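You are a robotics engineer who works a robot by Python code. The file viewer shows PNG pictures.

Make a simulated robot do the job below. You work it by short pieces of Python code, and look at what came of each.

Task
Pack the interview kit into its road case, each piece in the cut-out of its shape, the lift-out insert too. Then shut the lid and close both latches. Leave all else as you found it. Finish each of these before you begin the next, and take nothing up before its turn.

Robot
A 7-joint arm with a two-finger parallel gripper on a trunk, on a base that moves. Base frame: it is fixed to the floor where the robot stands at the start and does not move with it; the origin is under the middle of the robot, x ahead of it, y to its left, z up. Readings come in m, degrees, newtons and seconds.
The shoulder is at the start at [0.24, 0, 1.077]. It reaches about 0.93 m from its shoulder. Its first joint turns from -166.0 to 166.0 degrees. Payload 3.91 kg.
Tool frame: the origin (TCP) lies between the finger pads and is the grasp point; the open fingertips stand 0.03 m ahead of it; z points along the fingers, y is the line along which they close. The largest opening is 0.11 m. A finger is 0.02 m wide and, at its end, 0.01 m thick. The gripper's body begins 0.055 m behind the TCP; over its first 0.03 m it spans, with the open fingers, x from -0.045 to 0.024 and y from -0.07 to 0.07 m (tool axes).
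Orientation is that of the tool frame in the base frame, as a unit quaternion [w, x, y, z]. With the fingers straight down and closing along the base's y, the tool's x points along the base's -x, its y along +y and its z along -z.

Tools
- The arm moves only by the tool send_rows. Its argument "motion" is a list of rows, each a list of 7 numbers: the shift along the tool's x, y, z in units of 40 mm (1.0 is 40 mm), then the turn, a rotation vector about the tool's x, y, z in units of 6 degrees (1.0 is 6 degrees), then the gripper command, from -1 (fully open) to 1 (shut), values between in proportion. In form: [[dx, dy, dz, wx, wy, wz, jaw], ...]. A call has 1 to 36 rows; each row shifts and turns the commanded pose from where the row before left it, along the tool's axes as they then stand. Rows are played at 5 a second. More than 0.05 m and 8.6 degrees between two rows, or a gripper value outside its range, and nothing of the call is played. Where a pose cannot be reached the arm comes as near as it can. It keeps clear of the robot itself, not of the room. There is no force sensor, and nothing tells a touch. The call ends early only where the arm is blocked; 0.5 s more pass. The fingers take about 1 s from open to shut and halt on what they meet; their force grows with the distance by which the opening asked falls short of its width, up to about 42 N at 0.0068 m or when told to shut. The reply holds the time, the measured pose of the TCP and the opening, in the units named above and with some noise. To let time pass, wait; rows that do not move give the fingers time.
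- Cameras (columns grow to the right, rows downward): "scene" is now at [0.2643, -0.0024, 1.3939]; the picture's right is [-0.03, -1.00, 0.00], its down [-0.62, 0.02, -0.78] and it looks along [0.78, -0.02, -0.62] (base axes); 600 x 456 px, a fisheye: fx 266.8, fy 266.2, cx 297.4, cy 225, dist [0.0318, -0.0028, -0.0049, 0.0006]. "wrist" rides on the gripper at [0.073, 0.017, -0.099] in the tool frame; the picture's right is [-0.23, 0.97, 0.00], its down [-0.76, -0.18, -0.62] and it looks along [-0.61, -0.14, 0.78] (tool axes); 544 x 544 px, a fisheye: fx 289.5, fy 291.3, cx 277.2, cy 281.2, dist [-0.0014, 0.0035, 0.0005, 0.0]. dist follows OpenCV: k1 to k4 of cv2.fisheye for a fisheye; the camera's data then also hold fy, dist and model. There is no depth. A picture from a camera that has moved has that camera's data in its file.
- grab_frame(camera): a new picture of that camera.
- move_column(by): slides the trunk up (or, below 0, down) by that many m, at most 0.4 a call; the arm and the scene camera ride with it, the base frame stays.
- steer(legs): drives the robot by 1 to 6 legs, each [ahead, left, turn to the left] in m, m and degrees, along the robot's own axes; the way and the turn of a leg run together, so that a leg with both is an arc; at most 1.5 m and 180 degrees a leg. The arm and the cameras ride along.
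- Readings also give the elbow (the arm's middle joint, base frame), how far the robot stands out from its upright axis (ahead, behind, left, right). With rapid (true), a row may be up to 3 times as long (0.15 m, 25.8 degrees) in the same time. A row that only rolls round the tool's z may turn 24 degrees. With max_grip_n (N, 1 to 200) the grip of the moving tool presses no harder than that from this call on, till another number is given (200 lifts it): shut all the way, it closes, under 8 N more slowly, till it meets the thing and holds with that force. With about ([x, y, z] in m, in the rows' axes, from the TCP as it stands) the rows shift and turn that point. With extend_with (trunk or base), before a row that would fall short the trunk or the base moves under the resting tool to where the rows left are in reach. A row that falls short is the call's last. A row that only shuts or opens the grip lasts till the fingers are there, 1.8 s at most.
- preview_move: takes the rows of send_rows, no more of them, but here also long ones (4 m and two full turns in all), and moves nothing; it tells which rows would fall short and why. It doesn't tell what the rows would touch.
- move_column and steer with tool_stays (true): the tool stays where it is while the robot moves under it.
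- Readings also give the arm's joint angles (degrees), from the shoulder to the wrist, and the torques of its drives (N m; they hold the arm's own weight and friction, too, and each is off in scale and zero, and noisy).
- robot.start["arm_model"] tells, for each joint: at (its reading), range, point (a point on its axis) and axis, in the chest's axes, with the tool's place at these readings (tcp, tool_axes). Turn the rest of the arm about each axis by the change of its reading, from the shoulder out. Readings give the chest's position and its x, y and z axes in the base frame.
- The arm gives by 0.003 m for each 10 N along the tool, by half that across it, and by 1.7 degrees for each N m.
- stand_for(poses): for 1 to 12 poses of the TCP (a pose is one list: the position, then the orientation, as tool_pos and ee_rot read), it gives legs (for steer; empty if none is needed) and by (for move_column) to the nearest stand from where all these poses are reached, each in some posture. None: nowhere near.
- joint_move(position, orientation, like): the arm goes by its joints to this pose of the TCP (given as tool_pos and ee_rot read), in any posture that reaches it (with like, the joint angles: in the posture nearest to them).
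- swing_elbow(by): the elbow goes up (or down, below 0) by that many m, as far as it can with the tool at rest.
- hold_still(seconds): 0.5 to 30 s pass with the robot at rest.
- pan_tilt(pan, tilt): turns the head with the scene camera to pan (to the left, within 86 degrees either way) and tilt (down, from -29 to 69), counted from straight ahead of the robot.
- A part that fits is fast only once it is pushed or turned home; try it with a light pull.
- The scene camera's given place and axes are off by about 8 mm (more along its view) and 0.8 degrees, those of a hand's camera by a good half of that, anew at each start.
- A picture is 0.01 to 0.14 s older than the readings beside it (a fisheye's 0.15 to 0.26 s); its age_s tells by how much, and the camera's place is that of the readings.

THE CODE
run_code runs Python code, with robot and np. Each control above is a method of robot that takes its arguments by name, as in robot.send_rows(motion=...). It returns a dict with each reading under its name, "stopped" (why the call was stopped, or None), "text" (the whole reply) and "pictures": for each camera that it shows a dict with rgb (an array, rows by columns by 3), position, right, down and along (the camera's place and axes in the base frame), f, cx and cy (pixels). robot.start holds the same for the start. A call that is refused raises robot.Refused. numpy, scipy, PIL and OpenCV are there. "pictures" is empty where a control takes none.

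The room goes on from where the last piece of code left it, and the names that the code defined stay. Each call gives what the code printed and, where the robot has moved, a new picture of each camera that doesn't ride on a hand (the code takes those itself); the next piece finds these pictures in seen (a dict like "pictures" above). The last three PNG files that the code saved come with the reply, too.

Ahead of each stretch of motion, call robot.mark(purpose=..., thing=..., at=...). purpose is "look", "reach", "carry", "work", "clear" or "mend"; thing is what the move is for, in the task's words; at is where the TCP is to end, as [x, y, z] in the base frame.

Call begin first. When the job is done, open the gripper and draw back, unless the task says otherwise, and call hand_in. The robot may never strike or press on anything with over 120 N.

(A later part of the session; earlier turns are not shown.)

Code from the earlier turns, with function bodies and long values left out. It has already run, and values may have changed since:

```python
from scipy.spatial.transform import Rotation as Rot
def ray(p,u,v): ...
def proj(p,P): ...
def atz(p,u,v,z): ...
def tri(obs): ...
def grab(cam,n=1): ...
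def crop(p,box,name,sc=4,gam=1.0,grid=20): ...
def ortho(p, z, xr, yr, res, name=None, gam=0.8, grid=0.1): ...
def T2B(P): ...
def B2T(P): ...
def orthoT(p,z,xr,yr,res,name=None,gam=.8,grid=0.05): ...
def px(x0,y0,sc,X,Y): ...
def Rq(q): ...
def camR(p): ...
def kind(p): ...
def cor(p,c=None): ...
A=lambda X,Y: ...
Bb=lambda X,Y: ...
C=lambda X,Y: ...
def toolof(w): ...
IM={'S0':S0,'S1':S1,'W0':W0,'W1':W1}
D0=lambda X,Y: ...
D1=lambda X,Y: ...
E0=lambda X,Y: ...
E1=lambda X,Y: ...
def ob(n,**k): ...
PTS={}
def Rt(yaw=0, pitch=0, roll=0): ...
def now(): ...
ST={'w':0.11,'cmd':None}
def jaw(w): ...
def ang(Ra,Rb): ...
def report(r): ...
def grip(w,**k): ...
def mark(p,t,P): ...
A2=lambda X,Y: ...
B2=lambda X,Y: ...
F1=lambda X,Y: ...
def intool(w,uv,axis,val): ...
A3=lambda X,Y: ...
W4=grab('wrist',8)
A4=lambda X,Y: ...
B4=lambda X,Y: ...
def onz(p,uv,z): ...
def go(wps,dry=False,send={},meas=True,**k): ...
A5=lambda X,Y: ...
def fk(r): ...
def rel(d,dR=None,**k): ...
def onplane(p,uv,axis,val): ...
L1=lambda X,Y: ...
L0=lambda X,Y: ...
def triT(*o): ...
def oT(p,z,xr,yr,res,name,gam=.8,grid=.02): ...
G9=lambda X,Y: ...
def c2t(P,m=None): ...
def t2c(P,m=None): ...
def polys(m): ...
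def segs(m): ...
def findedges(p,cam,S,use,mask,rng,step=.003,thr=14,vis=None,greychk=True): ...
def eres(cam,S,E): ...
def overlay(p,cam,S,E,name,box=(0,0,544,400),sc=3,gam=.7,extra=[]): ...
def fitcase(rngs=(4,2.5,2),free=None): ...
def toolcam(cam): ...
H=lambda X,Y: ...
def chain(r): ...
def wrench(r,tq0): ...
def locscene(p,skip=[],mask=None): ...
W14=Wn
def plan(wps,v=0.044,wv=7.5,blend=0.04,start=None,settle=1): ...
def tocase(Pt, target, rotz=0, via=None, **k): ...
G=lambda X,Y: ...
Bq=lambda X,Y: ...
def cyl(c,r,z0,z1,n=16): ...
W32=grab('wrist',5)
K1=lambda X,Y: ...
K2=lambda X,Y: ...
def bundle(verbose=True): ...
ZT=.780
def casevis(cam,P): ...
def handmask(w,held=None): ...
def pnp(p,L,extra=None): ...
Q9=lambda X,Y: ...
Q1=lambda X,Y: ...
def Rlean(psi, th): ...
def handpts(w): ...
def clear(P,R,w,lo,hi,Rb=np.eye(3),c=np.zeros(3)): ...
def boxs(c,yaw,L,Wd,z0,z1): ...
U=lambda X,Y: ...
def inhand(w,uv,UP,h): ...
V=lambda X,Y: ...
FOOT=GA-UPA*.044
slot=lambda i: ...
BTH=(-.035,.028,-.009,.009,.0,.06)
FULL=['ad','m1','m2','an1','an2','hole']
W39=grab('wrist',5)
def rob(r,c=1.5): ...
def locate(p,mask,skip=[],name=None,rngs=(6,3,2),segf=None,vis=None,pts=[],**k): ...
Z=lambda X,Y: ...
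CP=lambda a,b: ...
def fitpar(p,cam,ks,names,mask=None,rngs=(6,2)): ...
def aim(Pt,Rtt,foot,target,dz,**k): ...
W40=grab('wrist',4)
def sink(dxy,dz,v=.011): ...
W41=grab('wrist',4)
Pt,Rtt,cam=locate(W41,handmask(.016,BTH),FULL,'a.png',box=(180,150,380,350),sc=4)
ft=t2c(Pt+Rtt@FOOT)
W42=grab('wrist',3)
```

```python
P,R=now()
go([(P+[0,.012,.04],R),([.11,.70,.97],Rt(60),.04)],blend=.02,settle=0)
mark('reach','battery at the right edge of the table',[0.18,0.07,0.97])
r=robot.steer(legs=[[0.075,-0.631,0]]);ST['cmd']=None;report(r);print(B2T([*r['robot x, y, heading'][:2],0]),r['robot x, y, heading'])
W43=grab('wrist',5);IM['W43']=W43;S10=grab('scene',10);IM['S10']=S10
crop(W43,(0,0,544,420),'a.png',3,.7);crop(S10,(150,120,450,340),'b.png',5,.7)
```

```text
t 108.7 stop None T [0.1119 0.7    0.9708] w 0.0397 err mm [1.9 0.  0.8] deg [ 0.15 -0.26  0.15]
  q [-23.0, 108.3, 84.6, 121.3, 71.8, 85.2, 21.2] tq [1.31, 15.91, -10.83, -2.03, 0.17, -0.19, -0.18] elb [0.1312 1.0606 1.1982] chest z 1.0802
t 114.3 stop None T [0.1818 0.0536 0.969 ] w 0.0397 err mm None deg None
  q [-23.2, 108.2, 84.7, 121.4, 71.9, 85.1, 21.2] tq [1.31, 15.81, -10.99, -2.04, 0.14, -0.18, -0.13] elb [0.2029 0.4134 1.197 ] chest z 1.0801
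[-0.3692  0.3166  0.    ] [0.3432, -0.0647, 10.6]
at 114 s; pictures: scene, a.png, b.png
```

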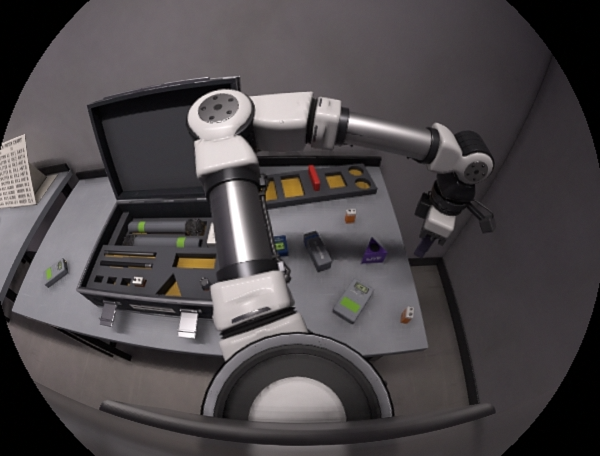

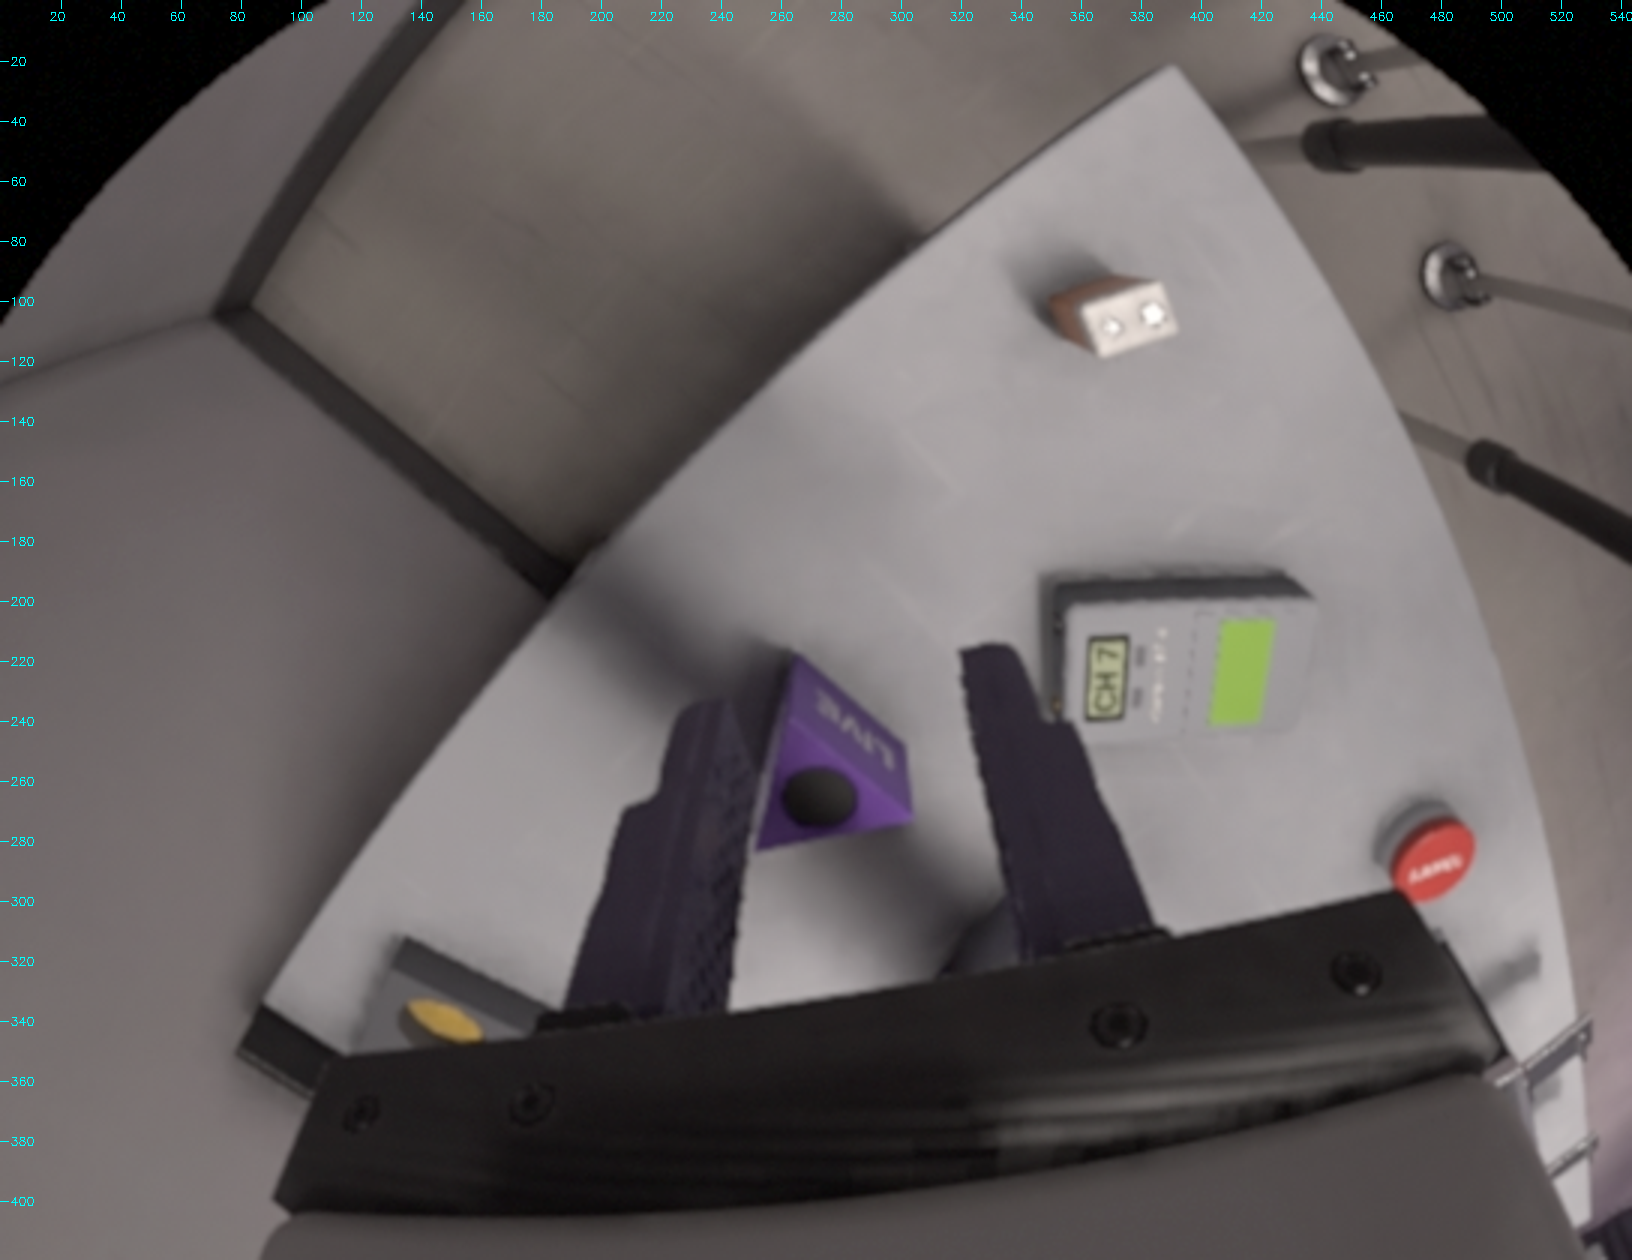

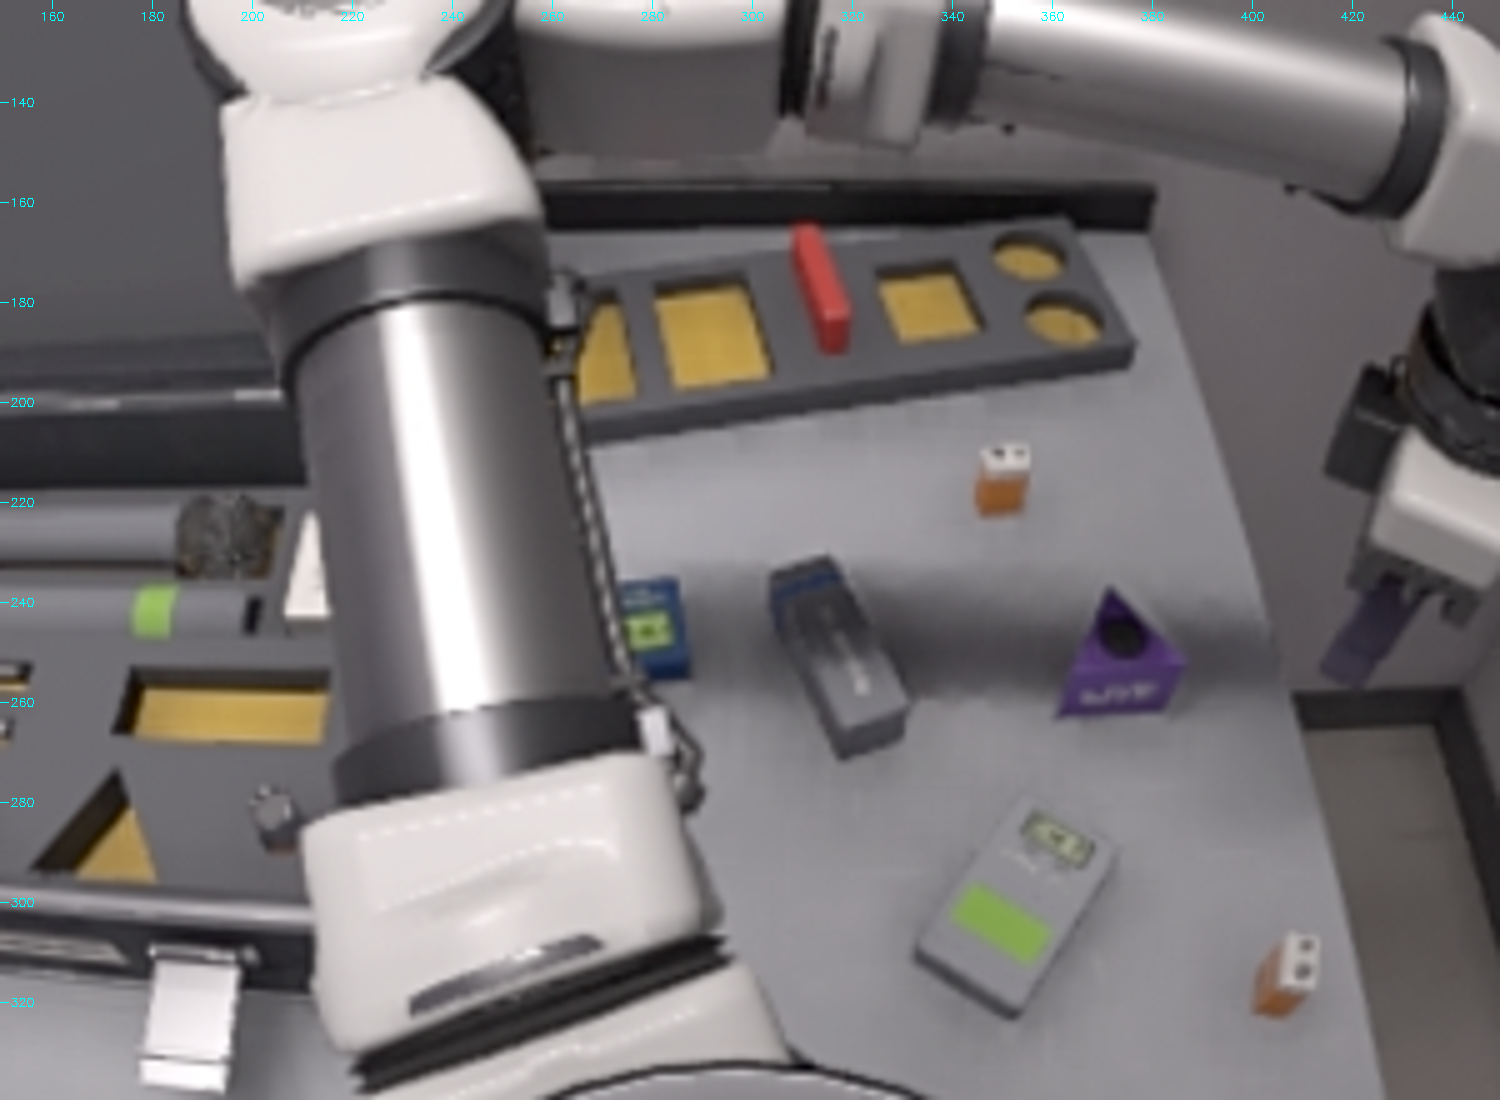

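```python
crop(W43,(335,75,410,135),'a.png',10,.9,10)
crop(W43,(235,200,320,295),'b.png',10,.7,10)
crop(W32,(100,70,165,130),'c.png',10,.7,10)
print(B2T(PTS['f1']),B2T(PTS['f2']))
```

```text
[0.2905 0.1208 0.8299] [0.2409 0.0881 0.8289]
at 114 s; pictures: a.png, b.png, c.png
```

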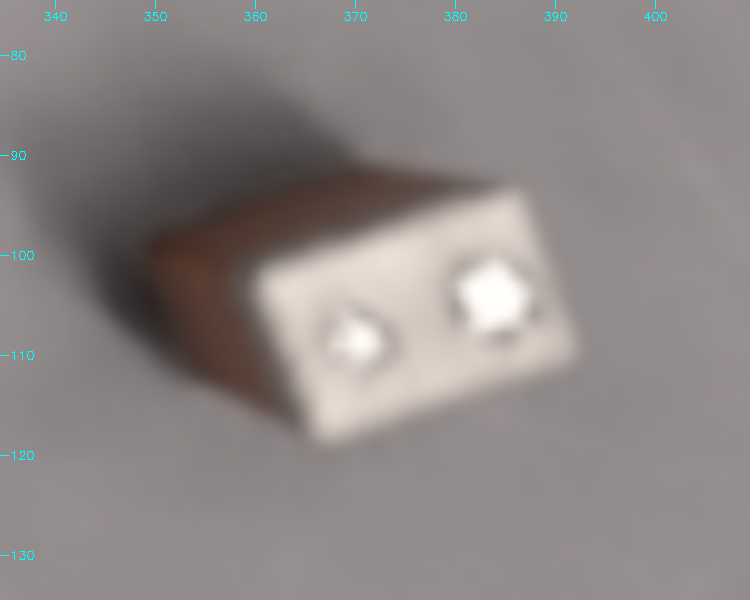

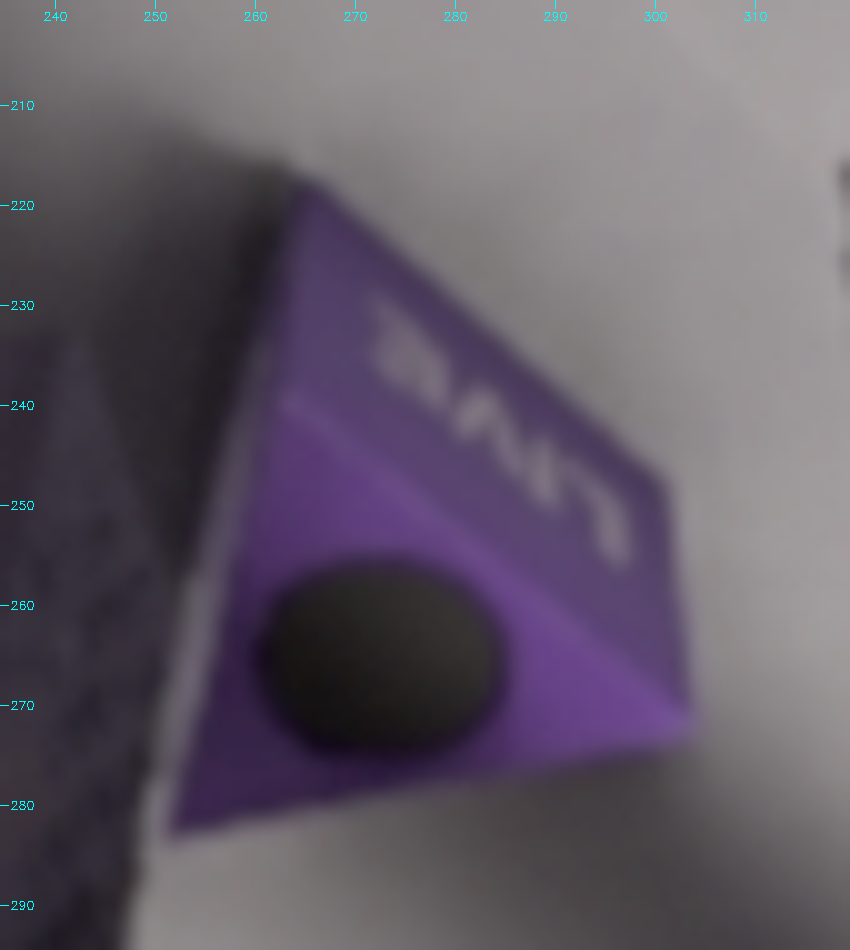

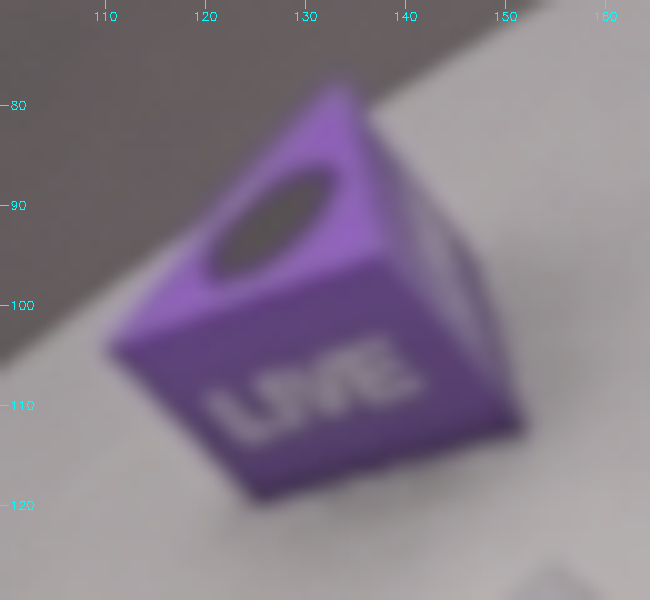

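```python
def rectfit(P):
    P=np.array(P);c=P.mean(0);e1=(P[1]-P[0]+P[2]-P[3])/2;e2=(P[3]-P[0]+P[2]-P[1])/2;L1,L2=np.linalg.norm(e1),np.linalg.norm(e2)
    a1=np.arctan2(e1[1],e1[0]);a2=np.arctan2(e2[1],e2[0]);d=((a2-a1)%np.pi)-np.pi/2;a=a1+d*L2/(L1+L2)
    print('centre',c,'L1 %.4f L2 %.4f yaw1 %.1f skew %.1f'%(L1,L2,np.degrees(a),np.degrees(d)));return c,np.degrees(a)
Y1=lambda X,Y:px(335,75,10,X,Y);Y2=lambda X,Y:px(235,200,10,X,Y);Y3=lambda X,Y:px(100,70,10,X,Y)
cC,yC=rectfit([onz(W43,Y1(*XY),.8245) for XY in[(250,270),(520,183),(585,358),(320,447)]]);print(onz(W43,Y1(140,245),.78),onz(W43,Y1(250,270),.8245))
for a,b in[((283,398),(342,75)),((700,735),(383,258)),((163,842),(103,349))]: print(triT((W43,Y2(*a)),(W32,Y3(*b))),onz(W43,Y2(*a),.828))
print(onz(W43,Y2(305,172),.78),onz(W43,Y2(670,483),.78))
```

```text
centre [0.0793 0.0593 0.8245] L1 0.0257 L2 0.0166 yaw1 162.7 skew 1.3
[0.0892 0.0481 0.78  ] [0.0891 0.0474 0.8245]
(array([0.2396, 0.0877, 0.8316]), [[0.5, -0.6], [-0.4, 0.1]]) [0.242  0.0892 0.828 ]
(array([0.238 , 0.1487, 0.8291]), [[0.1, -0.1], [-0.1, 0.0]]) [0.2386 0.1494 0.828 ]
(array([0.291 , 0.1195, 0.8293]), [[0.0, -0.0], [-0.0, 0.0]]) [0.2919 0.1202 0.828 ]
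[0.241  0.0883 0.78  ] [0.2379 0.148  0.78  ]
at 114 s; pictures: none, as the robot has not moved
```

```python
RC=Rt(-17.3)
wp=[([cC[0],cC[1],.885],RC,.04),([cC[0],cC[1],.835],RC)]
go(wp,dry=True)
mark('reach','battery at the right edge of the table',[cC[0],cC[1],.835])
go(wp,blend=.02,v=.04,settle=0)
grip(0)
PG,RG=now();W44=grab('wrist',4);crop(W44,(220,160,350,290),'a.png',8,.9,10);
```

```text
15 every row is in reach
t 117.5 stop None T [0.0791 0.0602 0.8358] w 0.0397 err mm [-0.2  0.9  0.8] deg [ 0.22 -0.23  0.03]
  q [-16.7, 95.6, 99.7, 137.1, 93.4, 79.5, 76.5] tq [1.91, 14.33, -10.19, 1.06, 0.21, -0.16, -0.2] elb [0.2274 0.3776 1.1088] chest z 1.0801
t 120.5 stop None T [0.0791 0.0601 0.8357] w 0.0159 err mm [-0.2  0.8  0.7] deg [ 0.21 -0.23  0.04]
  q [-16.7, 95.6, 99.7, 137.1, 93.5, 79.5, 76.5] tq [1.63, 15.11, -10.14, 1.29, 0.14, -0.12, -0.17] elb [0.2274 0.3776 1.1088] chest z 1.0801
at 121 s; pictures: scene, a.png
```

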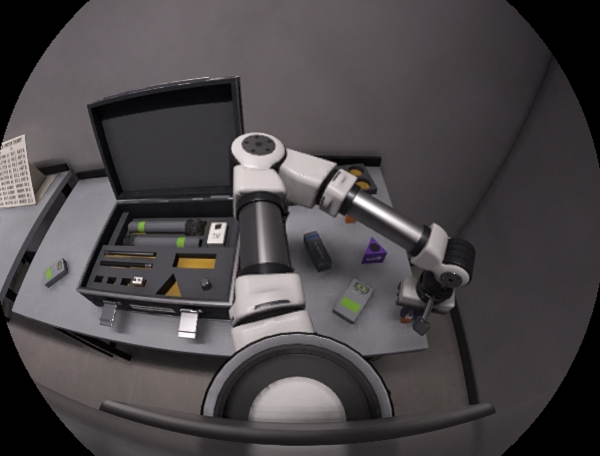

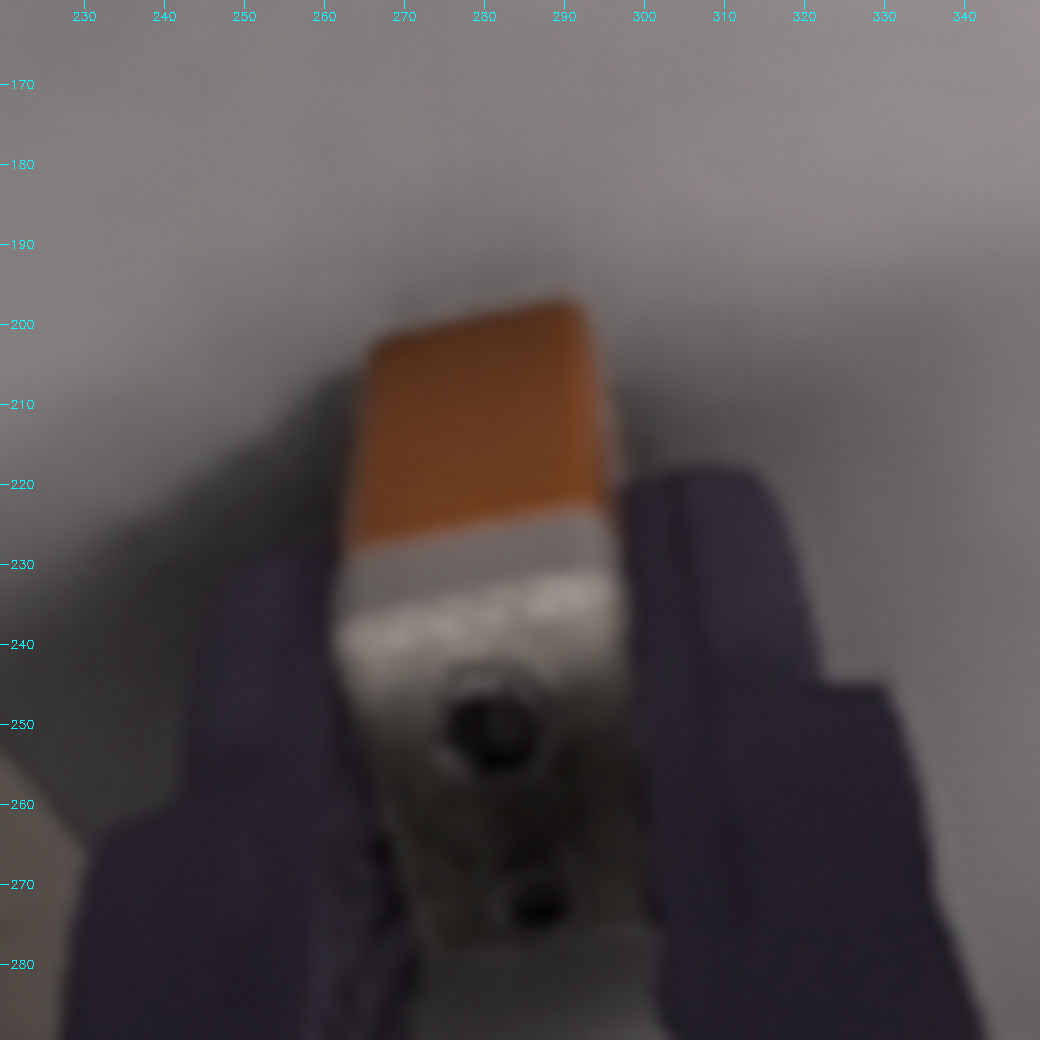

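```python
UPV=RG.T@np.array([0,0,1.])
f=np.array([inhand(W44,V(*XY),UPV,ZT-PG[2]) for XY in[(365,343),(585,294)]]);t=np.array([inhand(W44,V(*XY),UPV,.8245-PG[2]) for XY in[(331,622),(624,568),(436,952)]]);print(f,t)
FOOT=f.mean(0)-[.0125,0,0];print(FOOT)
def placeR(psi,RG):
    # orientation at the place that keeps the held thing level as it stood at the grasp
    y0=np.degrees(np.arctan2(-RG[1,0],-RG[0,0]));return Rot.from_euler('z',psi-y0,degrees=True).as_matrix()@RG
RP=placeR(90.25,RG);tg=c2t(slot(1)+[0,0,.007])-RP@FOOT
wp=[(PG+[0,0,.07],RG),([.17,.36,.985],Rt(30)),([tg[0]+.01,tg[1]-.04,.975],RP),(tg+[0,0,.025],RP),(tg,RP)]
go(wp,dry=True)
mark('carry','battery',tg)
go(wp,blend=.04)
W45=grab('wrist',5)
BTV=(-.015,.015,-.009,.009,.005,.058);FULL+=['b4']
Pt,Rtt,cam=locate(W45,handmask(.016,BTV),FULL,'a.png');print('foot',t2c(Pt+Rtt@FOOT),slot(1))
```

```text
[[ 0.0119 -0.0091  0.0556]
 [ 0.012   0.0079  0.0557]] [[ 0.0132 -0.0089  0.0111]
 [ 0.0128  0.0086  0.0112]
 [-0.0121 -0.0088  0.0112]]
[-0.0005 -0.0006  0.0557]
24 every row is in reach
t 125.4 stop None T [0.1284 0.8239 0.9262] w 0.0159 err mm [ 1.2  0.5 -2. ] deg [-0.03  0.39 -0.29]
  q [-107.1, 92.9, 85.8, 86.8, 87.7, 94.9, 109.8] tq [1.17, 22.91, -12.44, 0.84, 0.19, -0.16, -0.18] elb [-0.1927  0.6689  1.1022] chest z 1.0801
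locate n 80 mad 0.21 jit [-1.   1.1 -0.7  0.5 -0.2 -1.4] tool(case) [0.1302 0.8244 0.9274] rot [89.77  0.6   0.09]
foot [0.1303 0.825  0.8717] [0.1283 0.8245 0.8655]
at 125 s; pictures: scene, a.png
```

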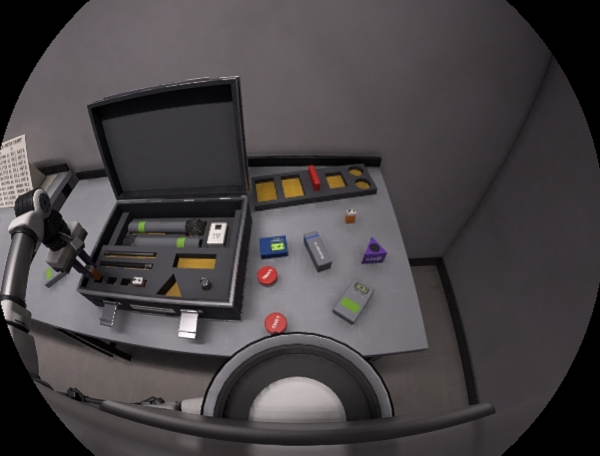

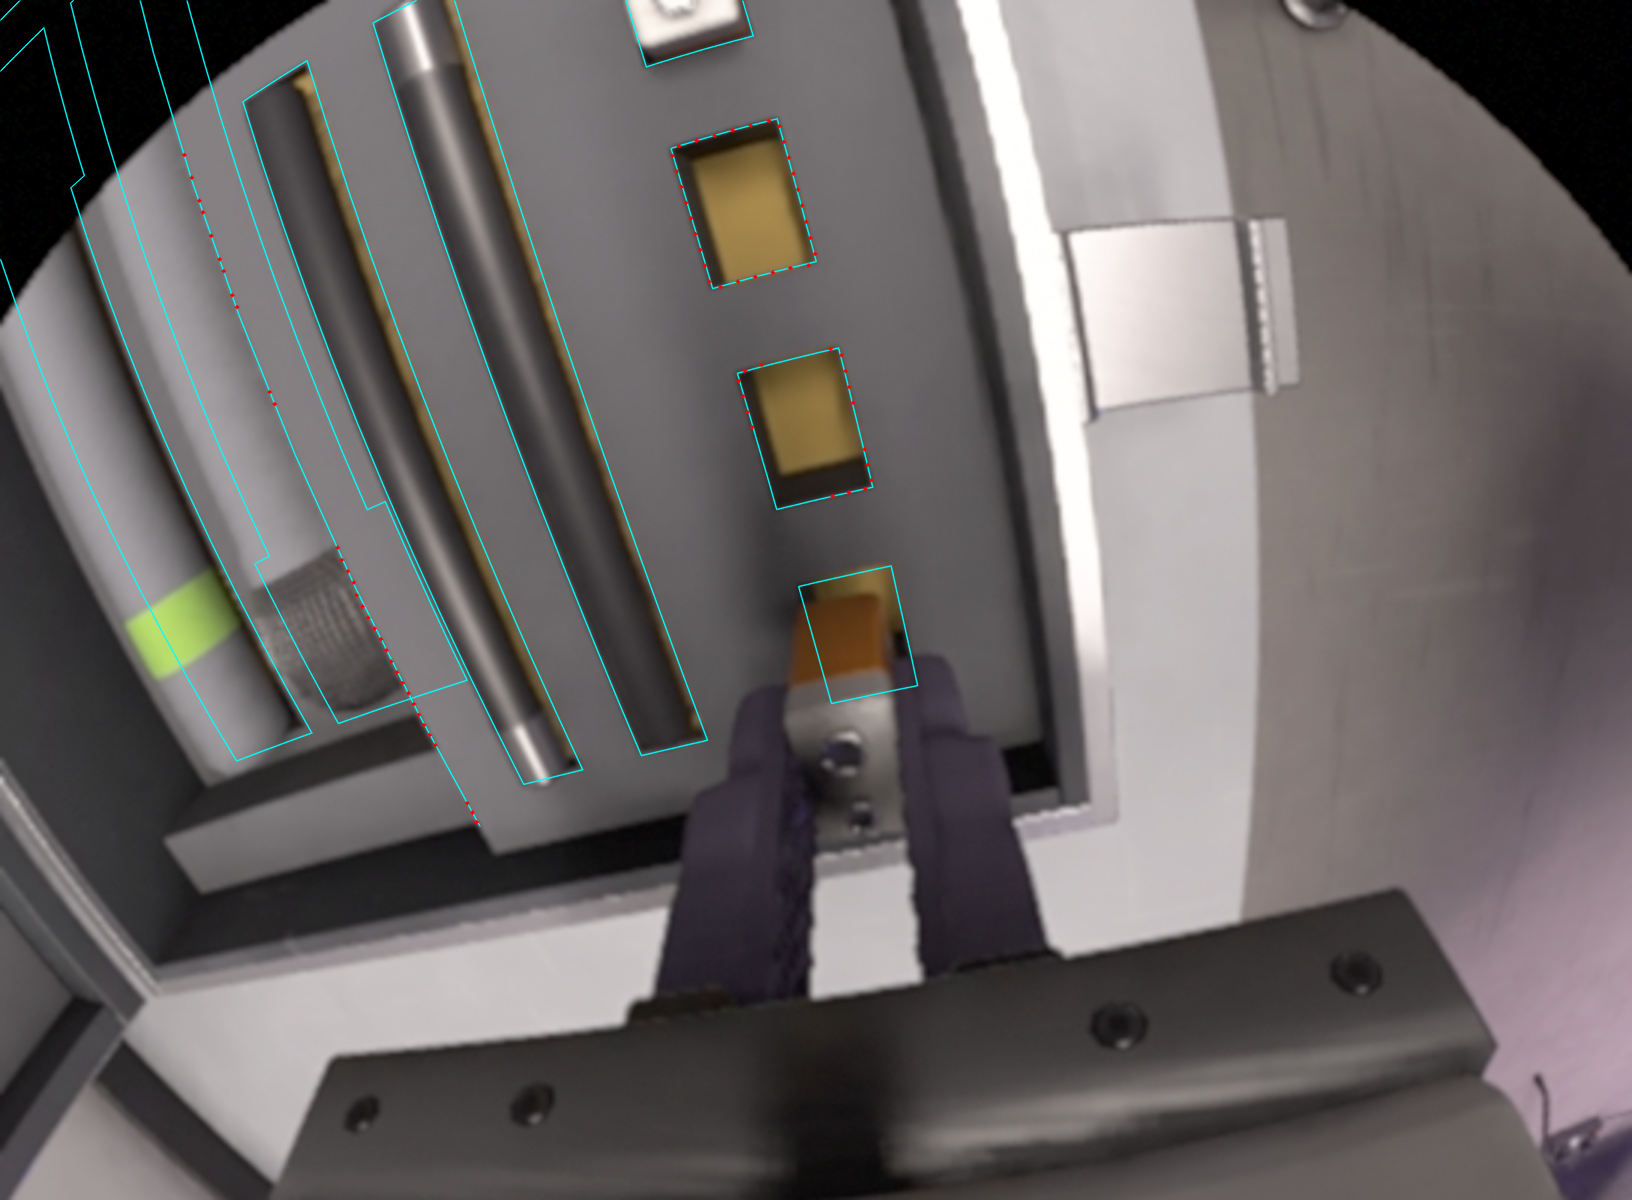

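```python
def fine(mask,skip,foot,target,tol=.0009,dz=.0022,tries=2,Pt_=None,Rt_=None,want=None,loc=None):
    # trims the held thing's foot onto the target just above the foam; returns what is left
    global Pt,Rtt,cam,WL
    for i in range(tries):
        dR=[0,0,0] if want is None else np.degrees(Rot.from_matrix(want@Rtt.T).as_rotvec())
        R2=Rot.from_rotvec(np.radians(dR)).as_matrix()@Rtt
        d=c2t(target)-(Pt+R2@foot);d[2]+=dz;print('move mm',np.round(d*1e3,1),'deg',np.round(dR,2));rel(d,dR,v=.008)
        WL=grab('wrist',4);Pt,Rtt,cam=(loc or locate)(WL,mask,skip);err=c2t(target)-(Pt+Rtt@foot);print('left mm',np.round(err*1e3,1))
        if np.abs(err[:2]).max()<tol:break
    return err
err=fine(handmask(.016,BTV),FULL,FOOT,slot(1),tol=.0011,want=RP)
if np.abs(err[:2]).max()<.0011:
    sink(err[:2]*.7,-err[2]+.0225)
    WL=grab('wrist',4);Pt,Rtt,cam=locate(WL,handmask(.016,BTV),FULL,'a.png',box=(180,120,380,320),sc=4);print('foot',t2c(Pt+Rtt@FOOT))
S11=grab('scene',12);IM['S11']=S11;crop(S11,(220,140,420,250),'b.png',7,.7,10);
```

```text
move mm [-2.3 -0.6 -4. ] deg [ 0.07 -0.34  0.24]
t 125.9 stop None T [0.1266 0.8226 0.9228] w 0.0159 err mm [ 0.5 -0.7  0.6] deg [-0.17 -0.2   0.3 ]
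  q [-107.8, 92.5, 85.8, 87.6, 87.9, 94.3, 109.2] tq [1.19, 22.64, -12.12, 0.22, 0.11, -0.18, -0.09] elb [-0.1977  0.6706  1.0996] chest z 1.0802
locate n 68 mad 0.25 jit [-1.5  0.3 -0.2 -0.3 -0.7 -0.3] tool(case) [0.1289 0.8229 0.9232] rot [90.24  0.07  0.04]
left mm [-1.2  1.1 -2. ]
move mm [-1.   1.   0.2] deg [ 0.12  0.2  -0.23]
t 126.5 stop None T [0.1252 0.8246 0.9211] w 0.0159 err mm [-0.4  1.  -1.8] deg [-0.01 -0.19  0.06]
  q [-107.9, 92.5, 85.8, 87.4, 87.9, 94.3, 109.5] tq [1.34, 22.59, -11.72, 0.57, 0.16, -0.06, -0.12] elb [-0.1997  0.6689  1.1008] chest z 1.0801
locate n 68 mad 0.21 jit [-1.4 -0.5 -0.7  0.5  0.1 -1.1] tool(case) [0.1271 0.8239 0.9213] rot [90.13  0.09  0.11]
left mm [ 0.7  0.  -0.2]
t 127.7 stop None T [0.1254 0.8243 0.8993] w 0.0159 err mm [-0.4 -0.3  0.8] deg [-0.03  0.06  0.16]
  q [-108.1, 90.8, 87.5, 87.8, 89.4, 92.6, 109.4] tq [1.29, 22.28, -12.17, 0.6, 0.2, -0.14, -0.16] elb [-0.2017  0.6687  1.0897] chest z 1.0802
locate n 73 mad 0.27 jit [-0.8 -0.8 -0.2  0.1 -0.1 -0.3] tool(case) [0.1267 0.8238 0.8989] rot [90.25  0.17  0.1 ]
foot [0.1271 0.8244 0.8432]
at 128 s; pictures: scene, a.png, b.png
```

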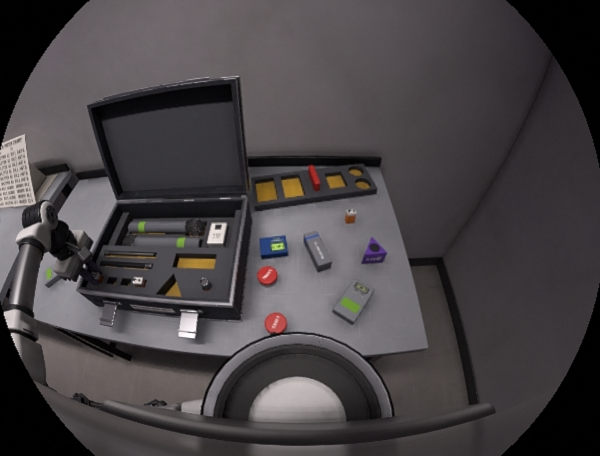

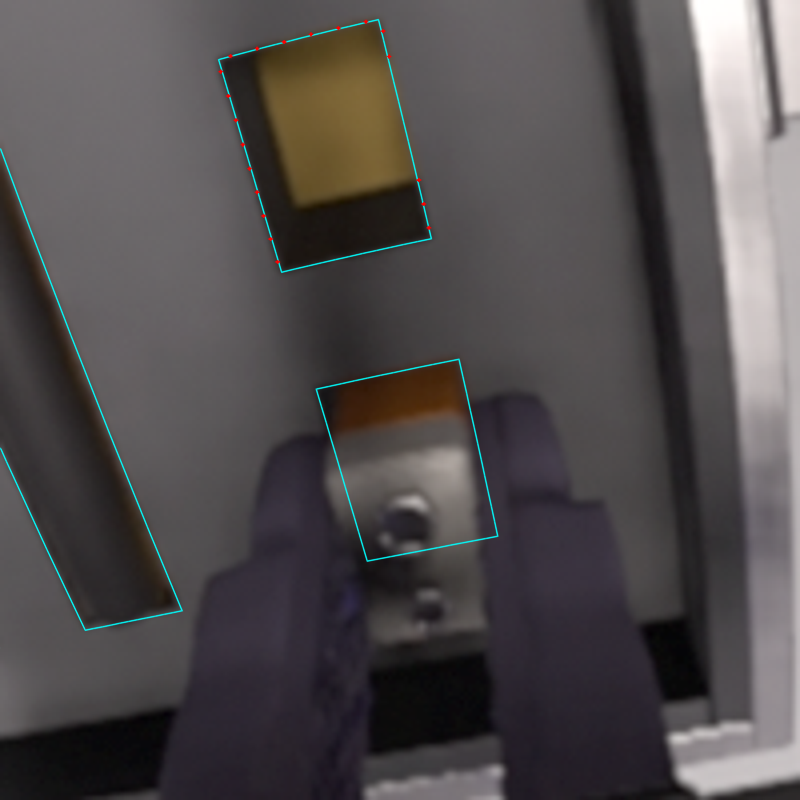

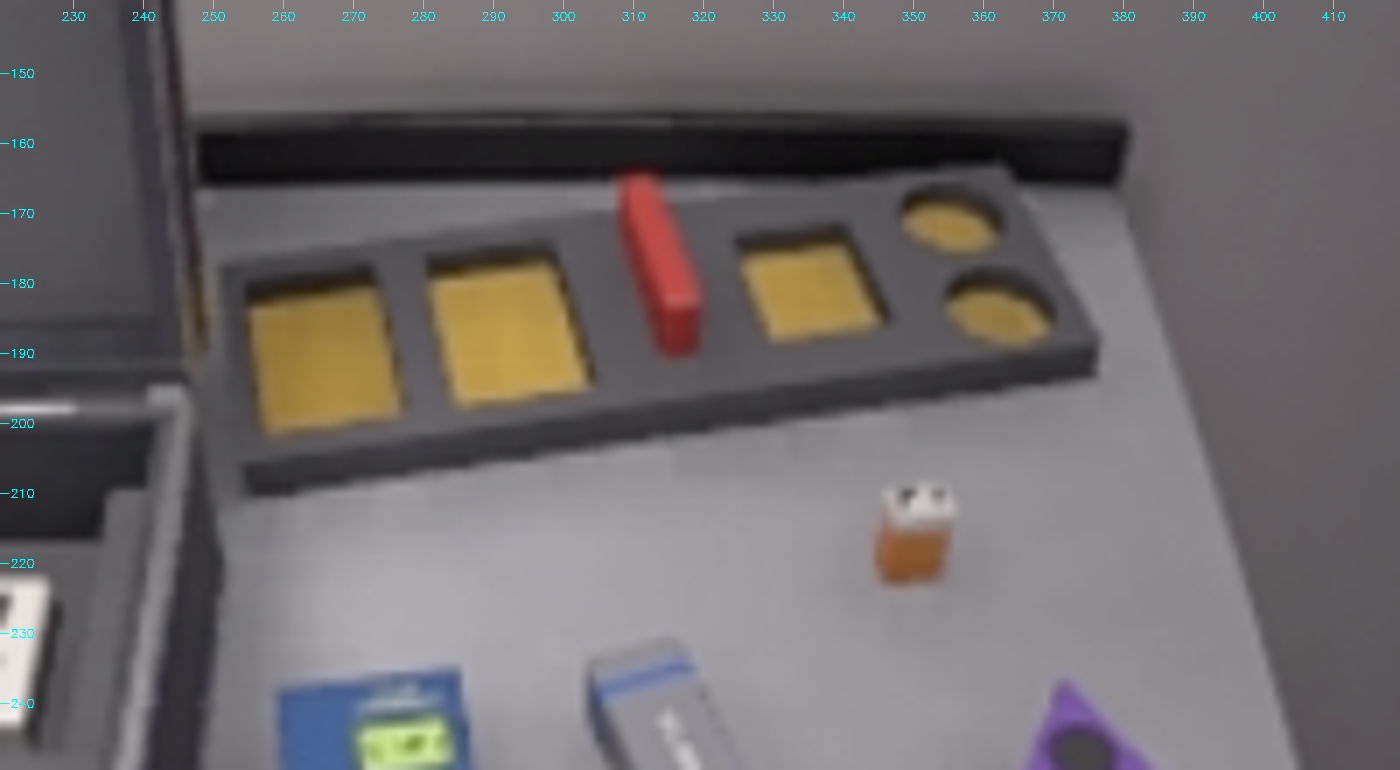

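```python
mark('clear','battery',[0.127,0.824,0.96])
grip(0.027,max_grip_n=200)
Y4=lambda X,Y:px(220,140,7,X,Y)
a,b=onz(S11,Y4(880,585),.78),onz(S11,Y4(942,581),.78);print(a,b)
cB=onz(S11,Y4(920,500),.8245);print(cB,triT((S11,Y4(920,500)),(W32,H(215,462)),(W4,K2(256,1170))))
P,R=now();RB2=Rt(97)
wp=[(P+[0,0,.06],R,.027),([.22,.45,.975],Rt(93),.04),([cB[0],cB[1],.93],RB2),([cB[0],cB[1],.885],RB2)]
go(wp,dry=True)
mark('reach','battery near the insert',[cB[0],cB[1],.835])
go(wp,blend=.04)
W46=grab('wrist',5);IM['W46']=W46;crop(W46,(0,0,544,420),'a.png',3,.75);crop(W46,(230,140,330,240),'b.png',8,.9,10);
```

```text
t 128.6 stop None T [0.1255 0.8243 0.8992] w 0.0271 err mm [-0.2 -0.4  0.7] deg [-0.03  0.06  0.16]
  q [-108.1, 90.8, 87.5, 87.8, 89.4, 92.6, 109.4] tq [1.63, 22.83, -11.88, 1.03, 0.16, -0.06, -0.21] elb [-0.1994  0.6668  1.0916] chest z 1.0802
[0.3792 0.1744 0.78  ] [0.3812 0.1474 0.78  ]
[0.3875 0.1627 0.8245] (array([0.3846, 0.1629, 0.8254]), [[0.1, 0.6], [-1.3, 0.4], [-0.2, -0.4]])
22 every row is in reach
t 133.1 stop None T [0.3841 0.1616 0.8853] w 0.04 err mm [-3.4 -1.1  0.3] deg [-0.08  0.27 -0.31]
  q [-31.4, 98.9, 96.8, 96.3, 81.7, 82.4, 19.0] tq [1.11, 21.55, -12.25, -0.36, 0.17, -0.15, -0.24] elb [0.1984 0.4691 1.1336] chest z 1.0802
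at 133 s; pictures: scene, a.png, b.png
```

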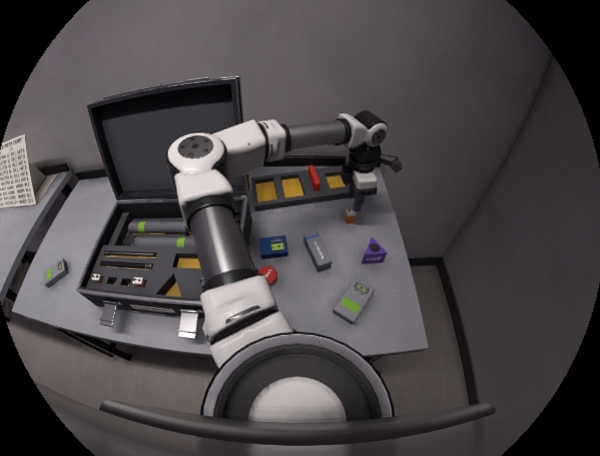

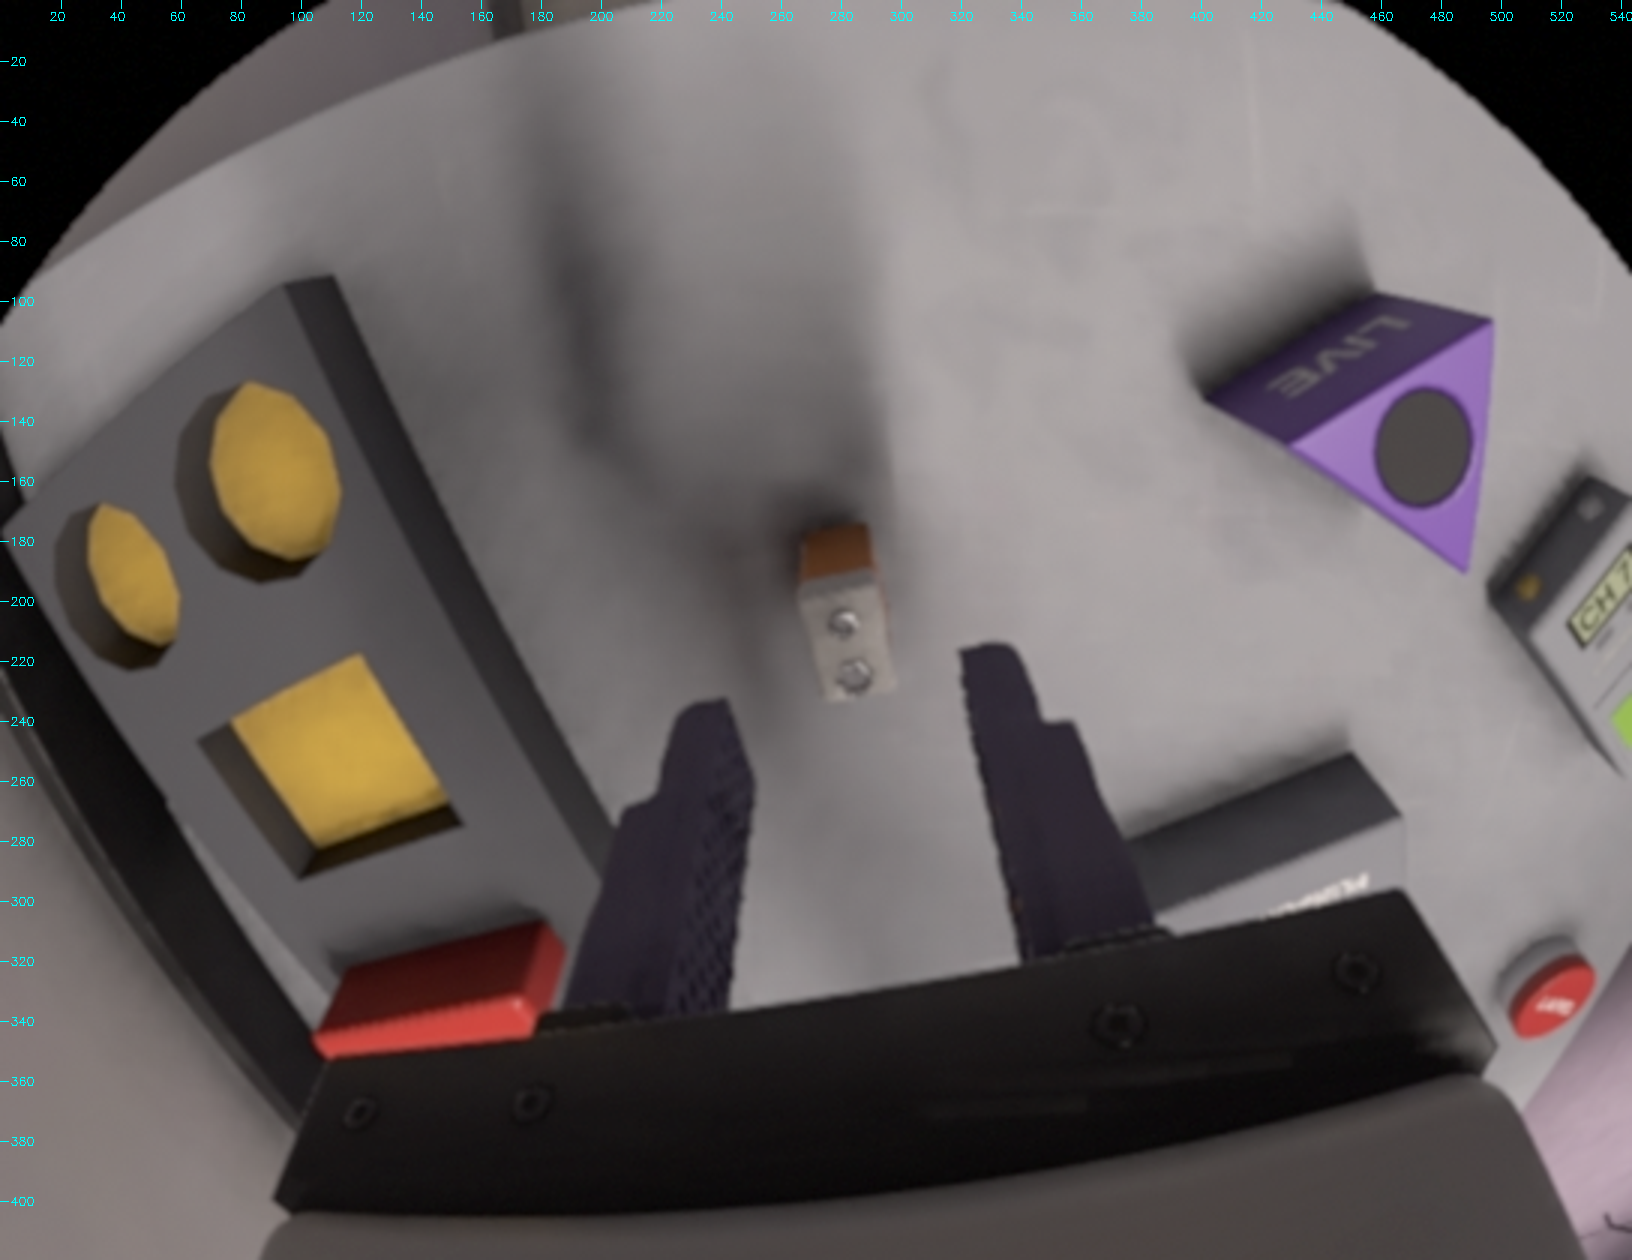

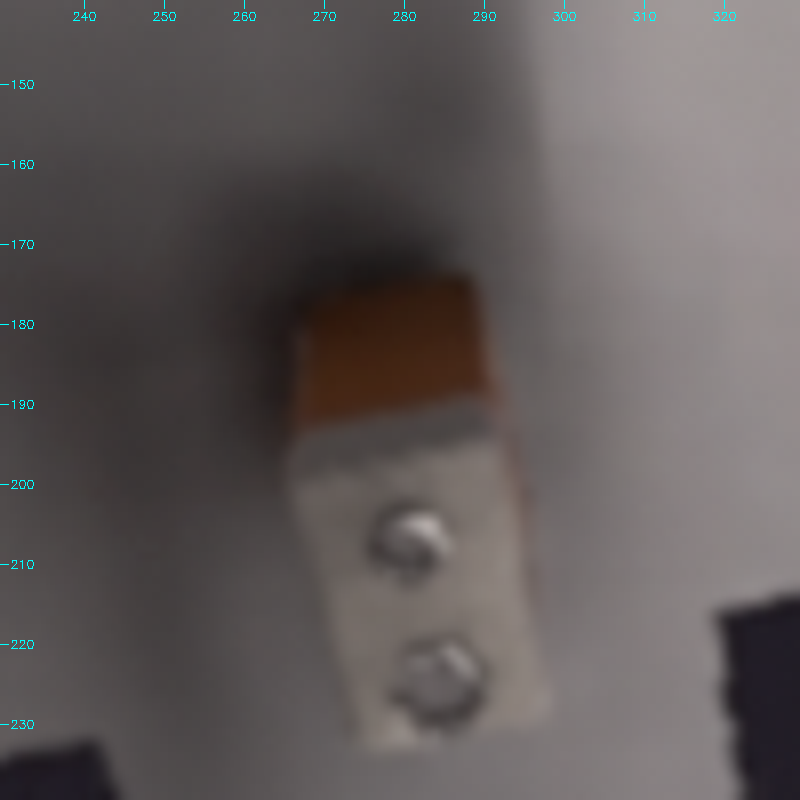

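```python
Y5=lambda X,Y:px(230,140,8,X,Y)
cB,yB=rectfit([onz(W46,Y5(*XY),.8245) for XY in[(287,483),(358,757),(558,717),(502,440)]])
go([([cB[0],cB[1],.835],Rt(yB))],v=.025,settle=0)
grip(0)
PG,RG=now();W47=grab('wrist',4);crop(W47,(220,160,350,290),'a.png',8,.7,10);
```

```text
centre [0.3847 0.1628 0.8245] L1 0.0250 L2 0.0169 yaw1 95.8 skew 0.5
t 134.2 stop None T [0.3843 0.1632 0.8339] w 0.04 err mm [-0.4  0.5 -1.1] deg [-0.13 -0.3   0.05]
  q [-31.0, 95.3, 101.0, 96.3, 86.1, 78.4, 19.4] tq [1.62, 21.26, -11.94, -0.04, 0.27, -0.19, -0.14] elb [0.2024 0.4687 1.1075] chest z 1.0802
t 135.0 stop None T [0.3843 0.1632 0.8341] w 0.0159 err mm [-0.4  0.5 -0.9] deg [-0.14 -0.3   0.06]
  q [-31.0, 95.3, 101.0, 96.3, 86.1, 78.4, 19.4] tq [1.82, 21.26, -12.1, -0.01, 0.14, -0.09, -0.16] elb [0.2024 0.4687 1.1075] chest z 1.0802
at 135 s; pictures: scene, a.png
```

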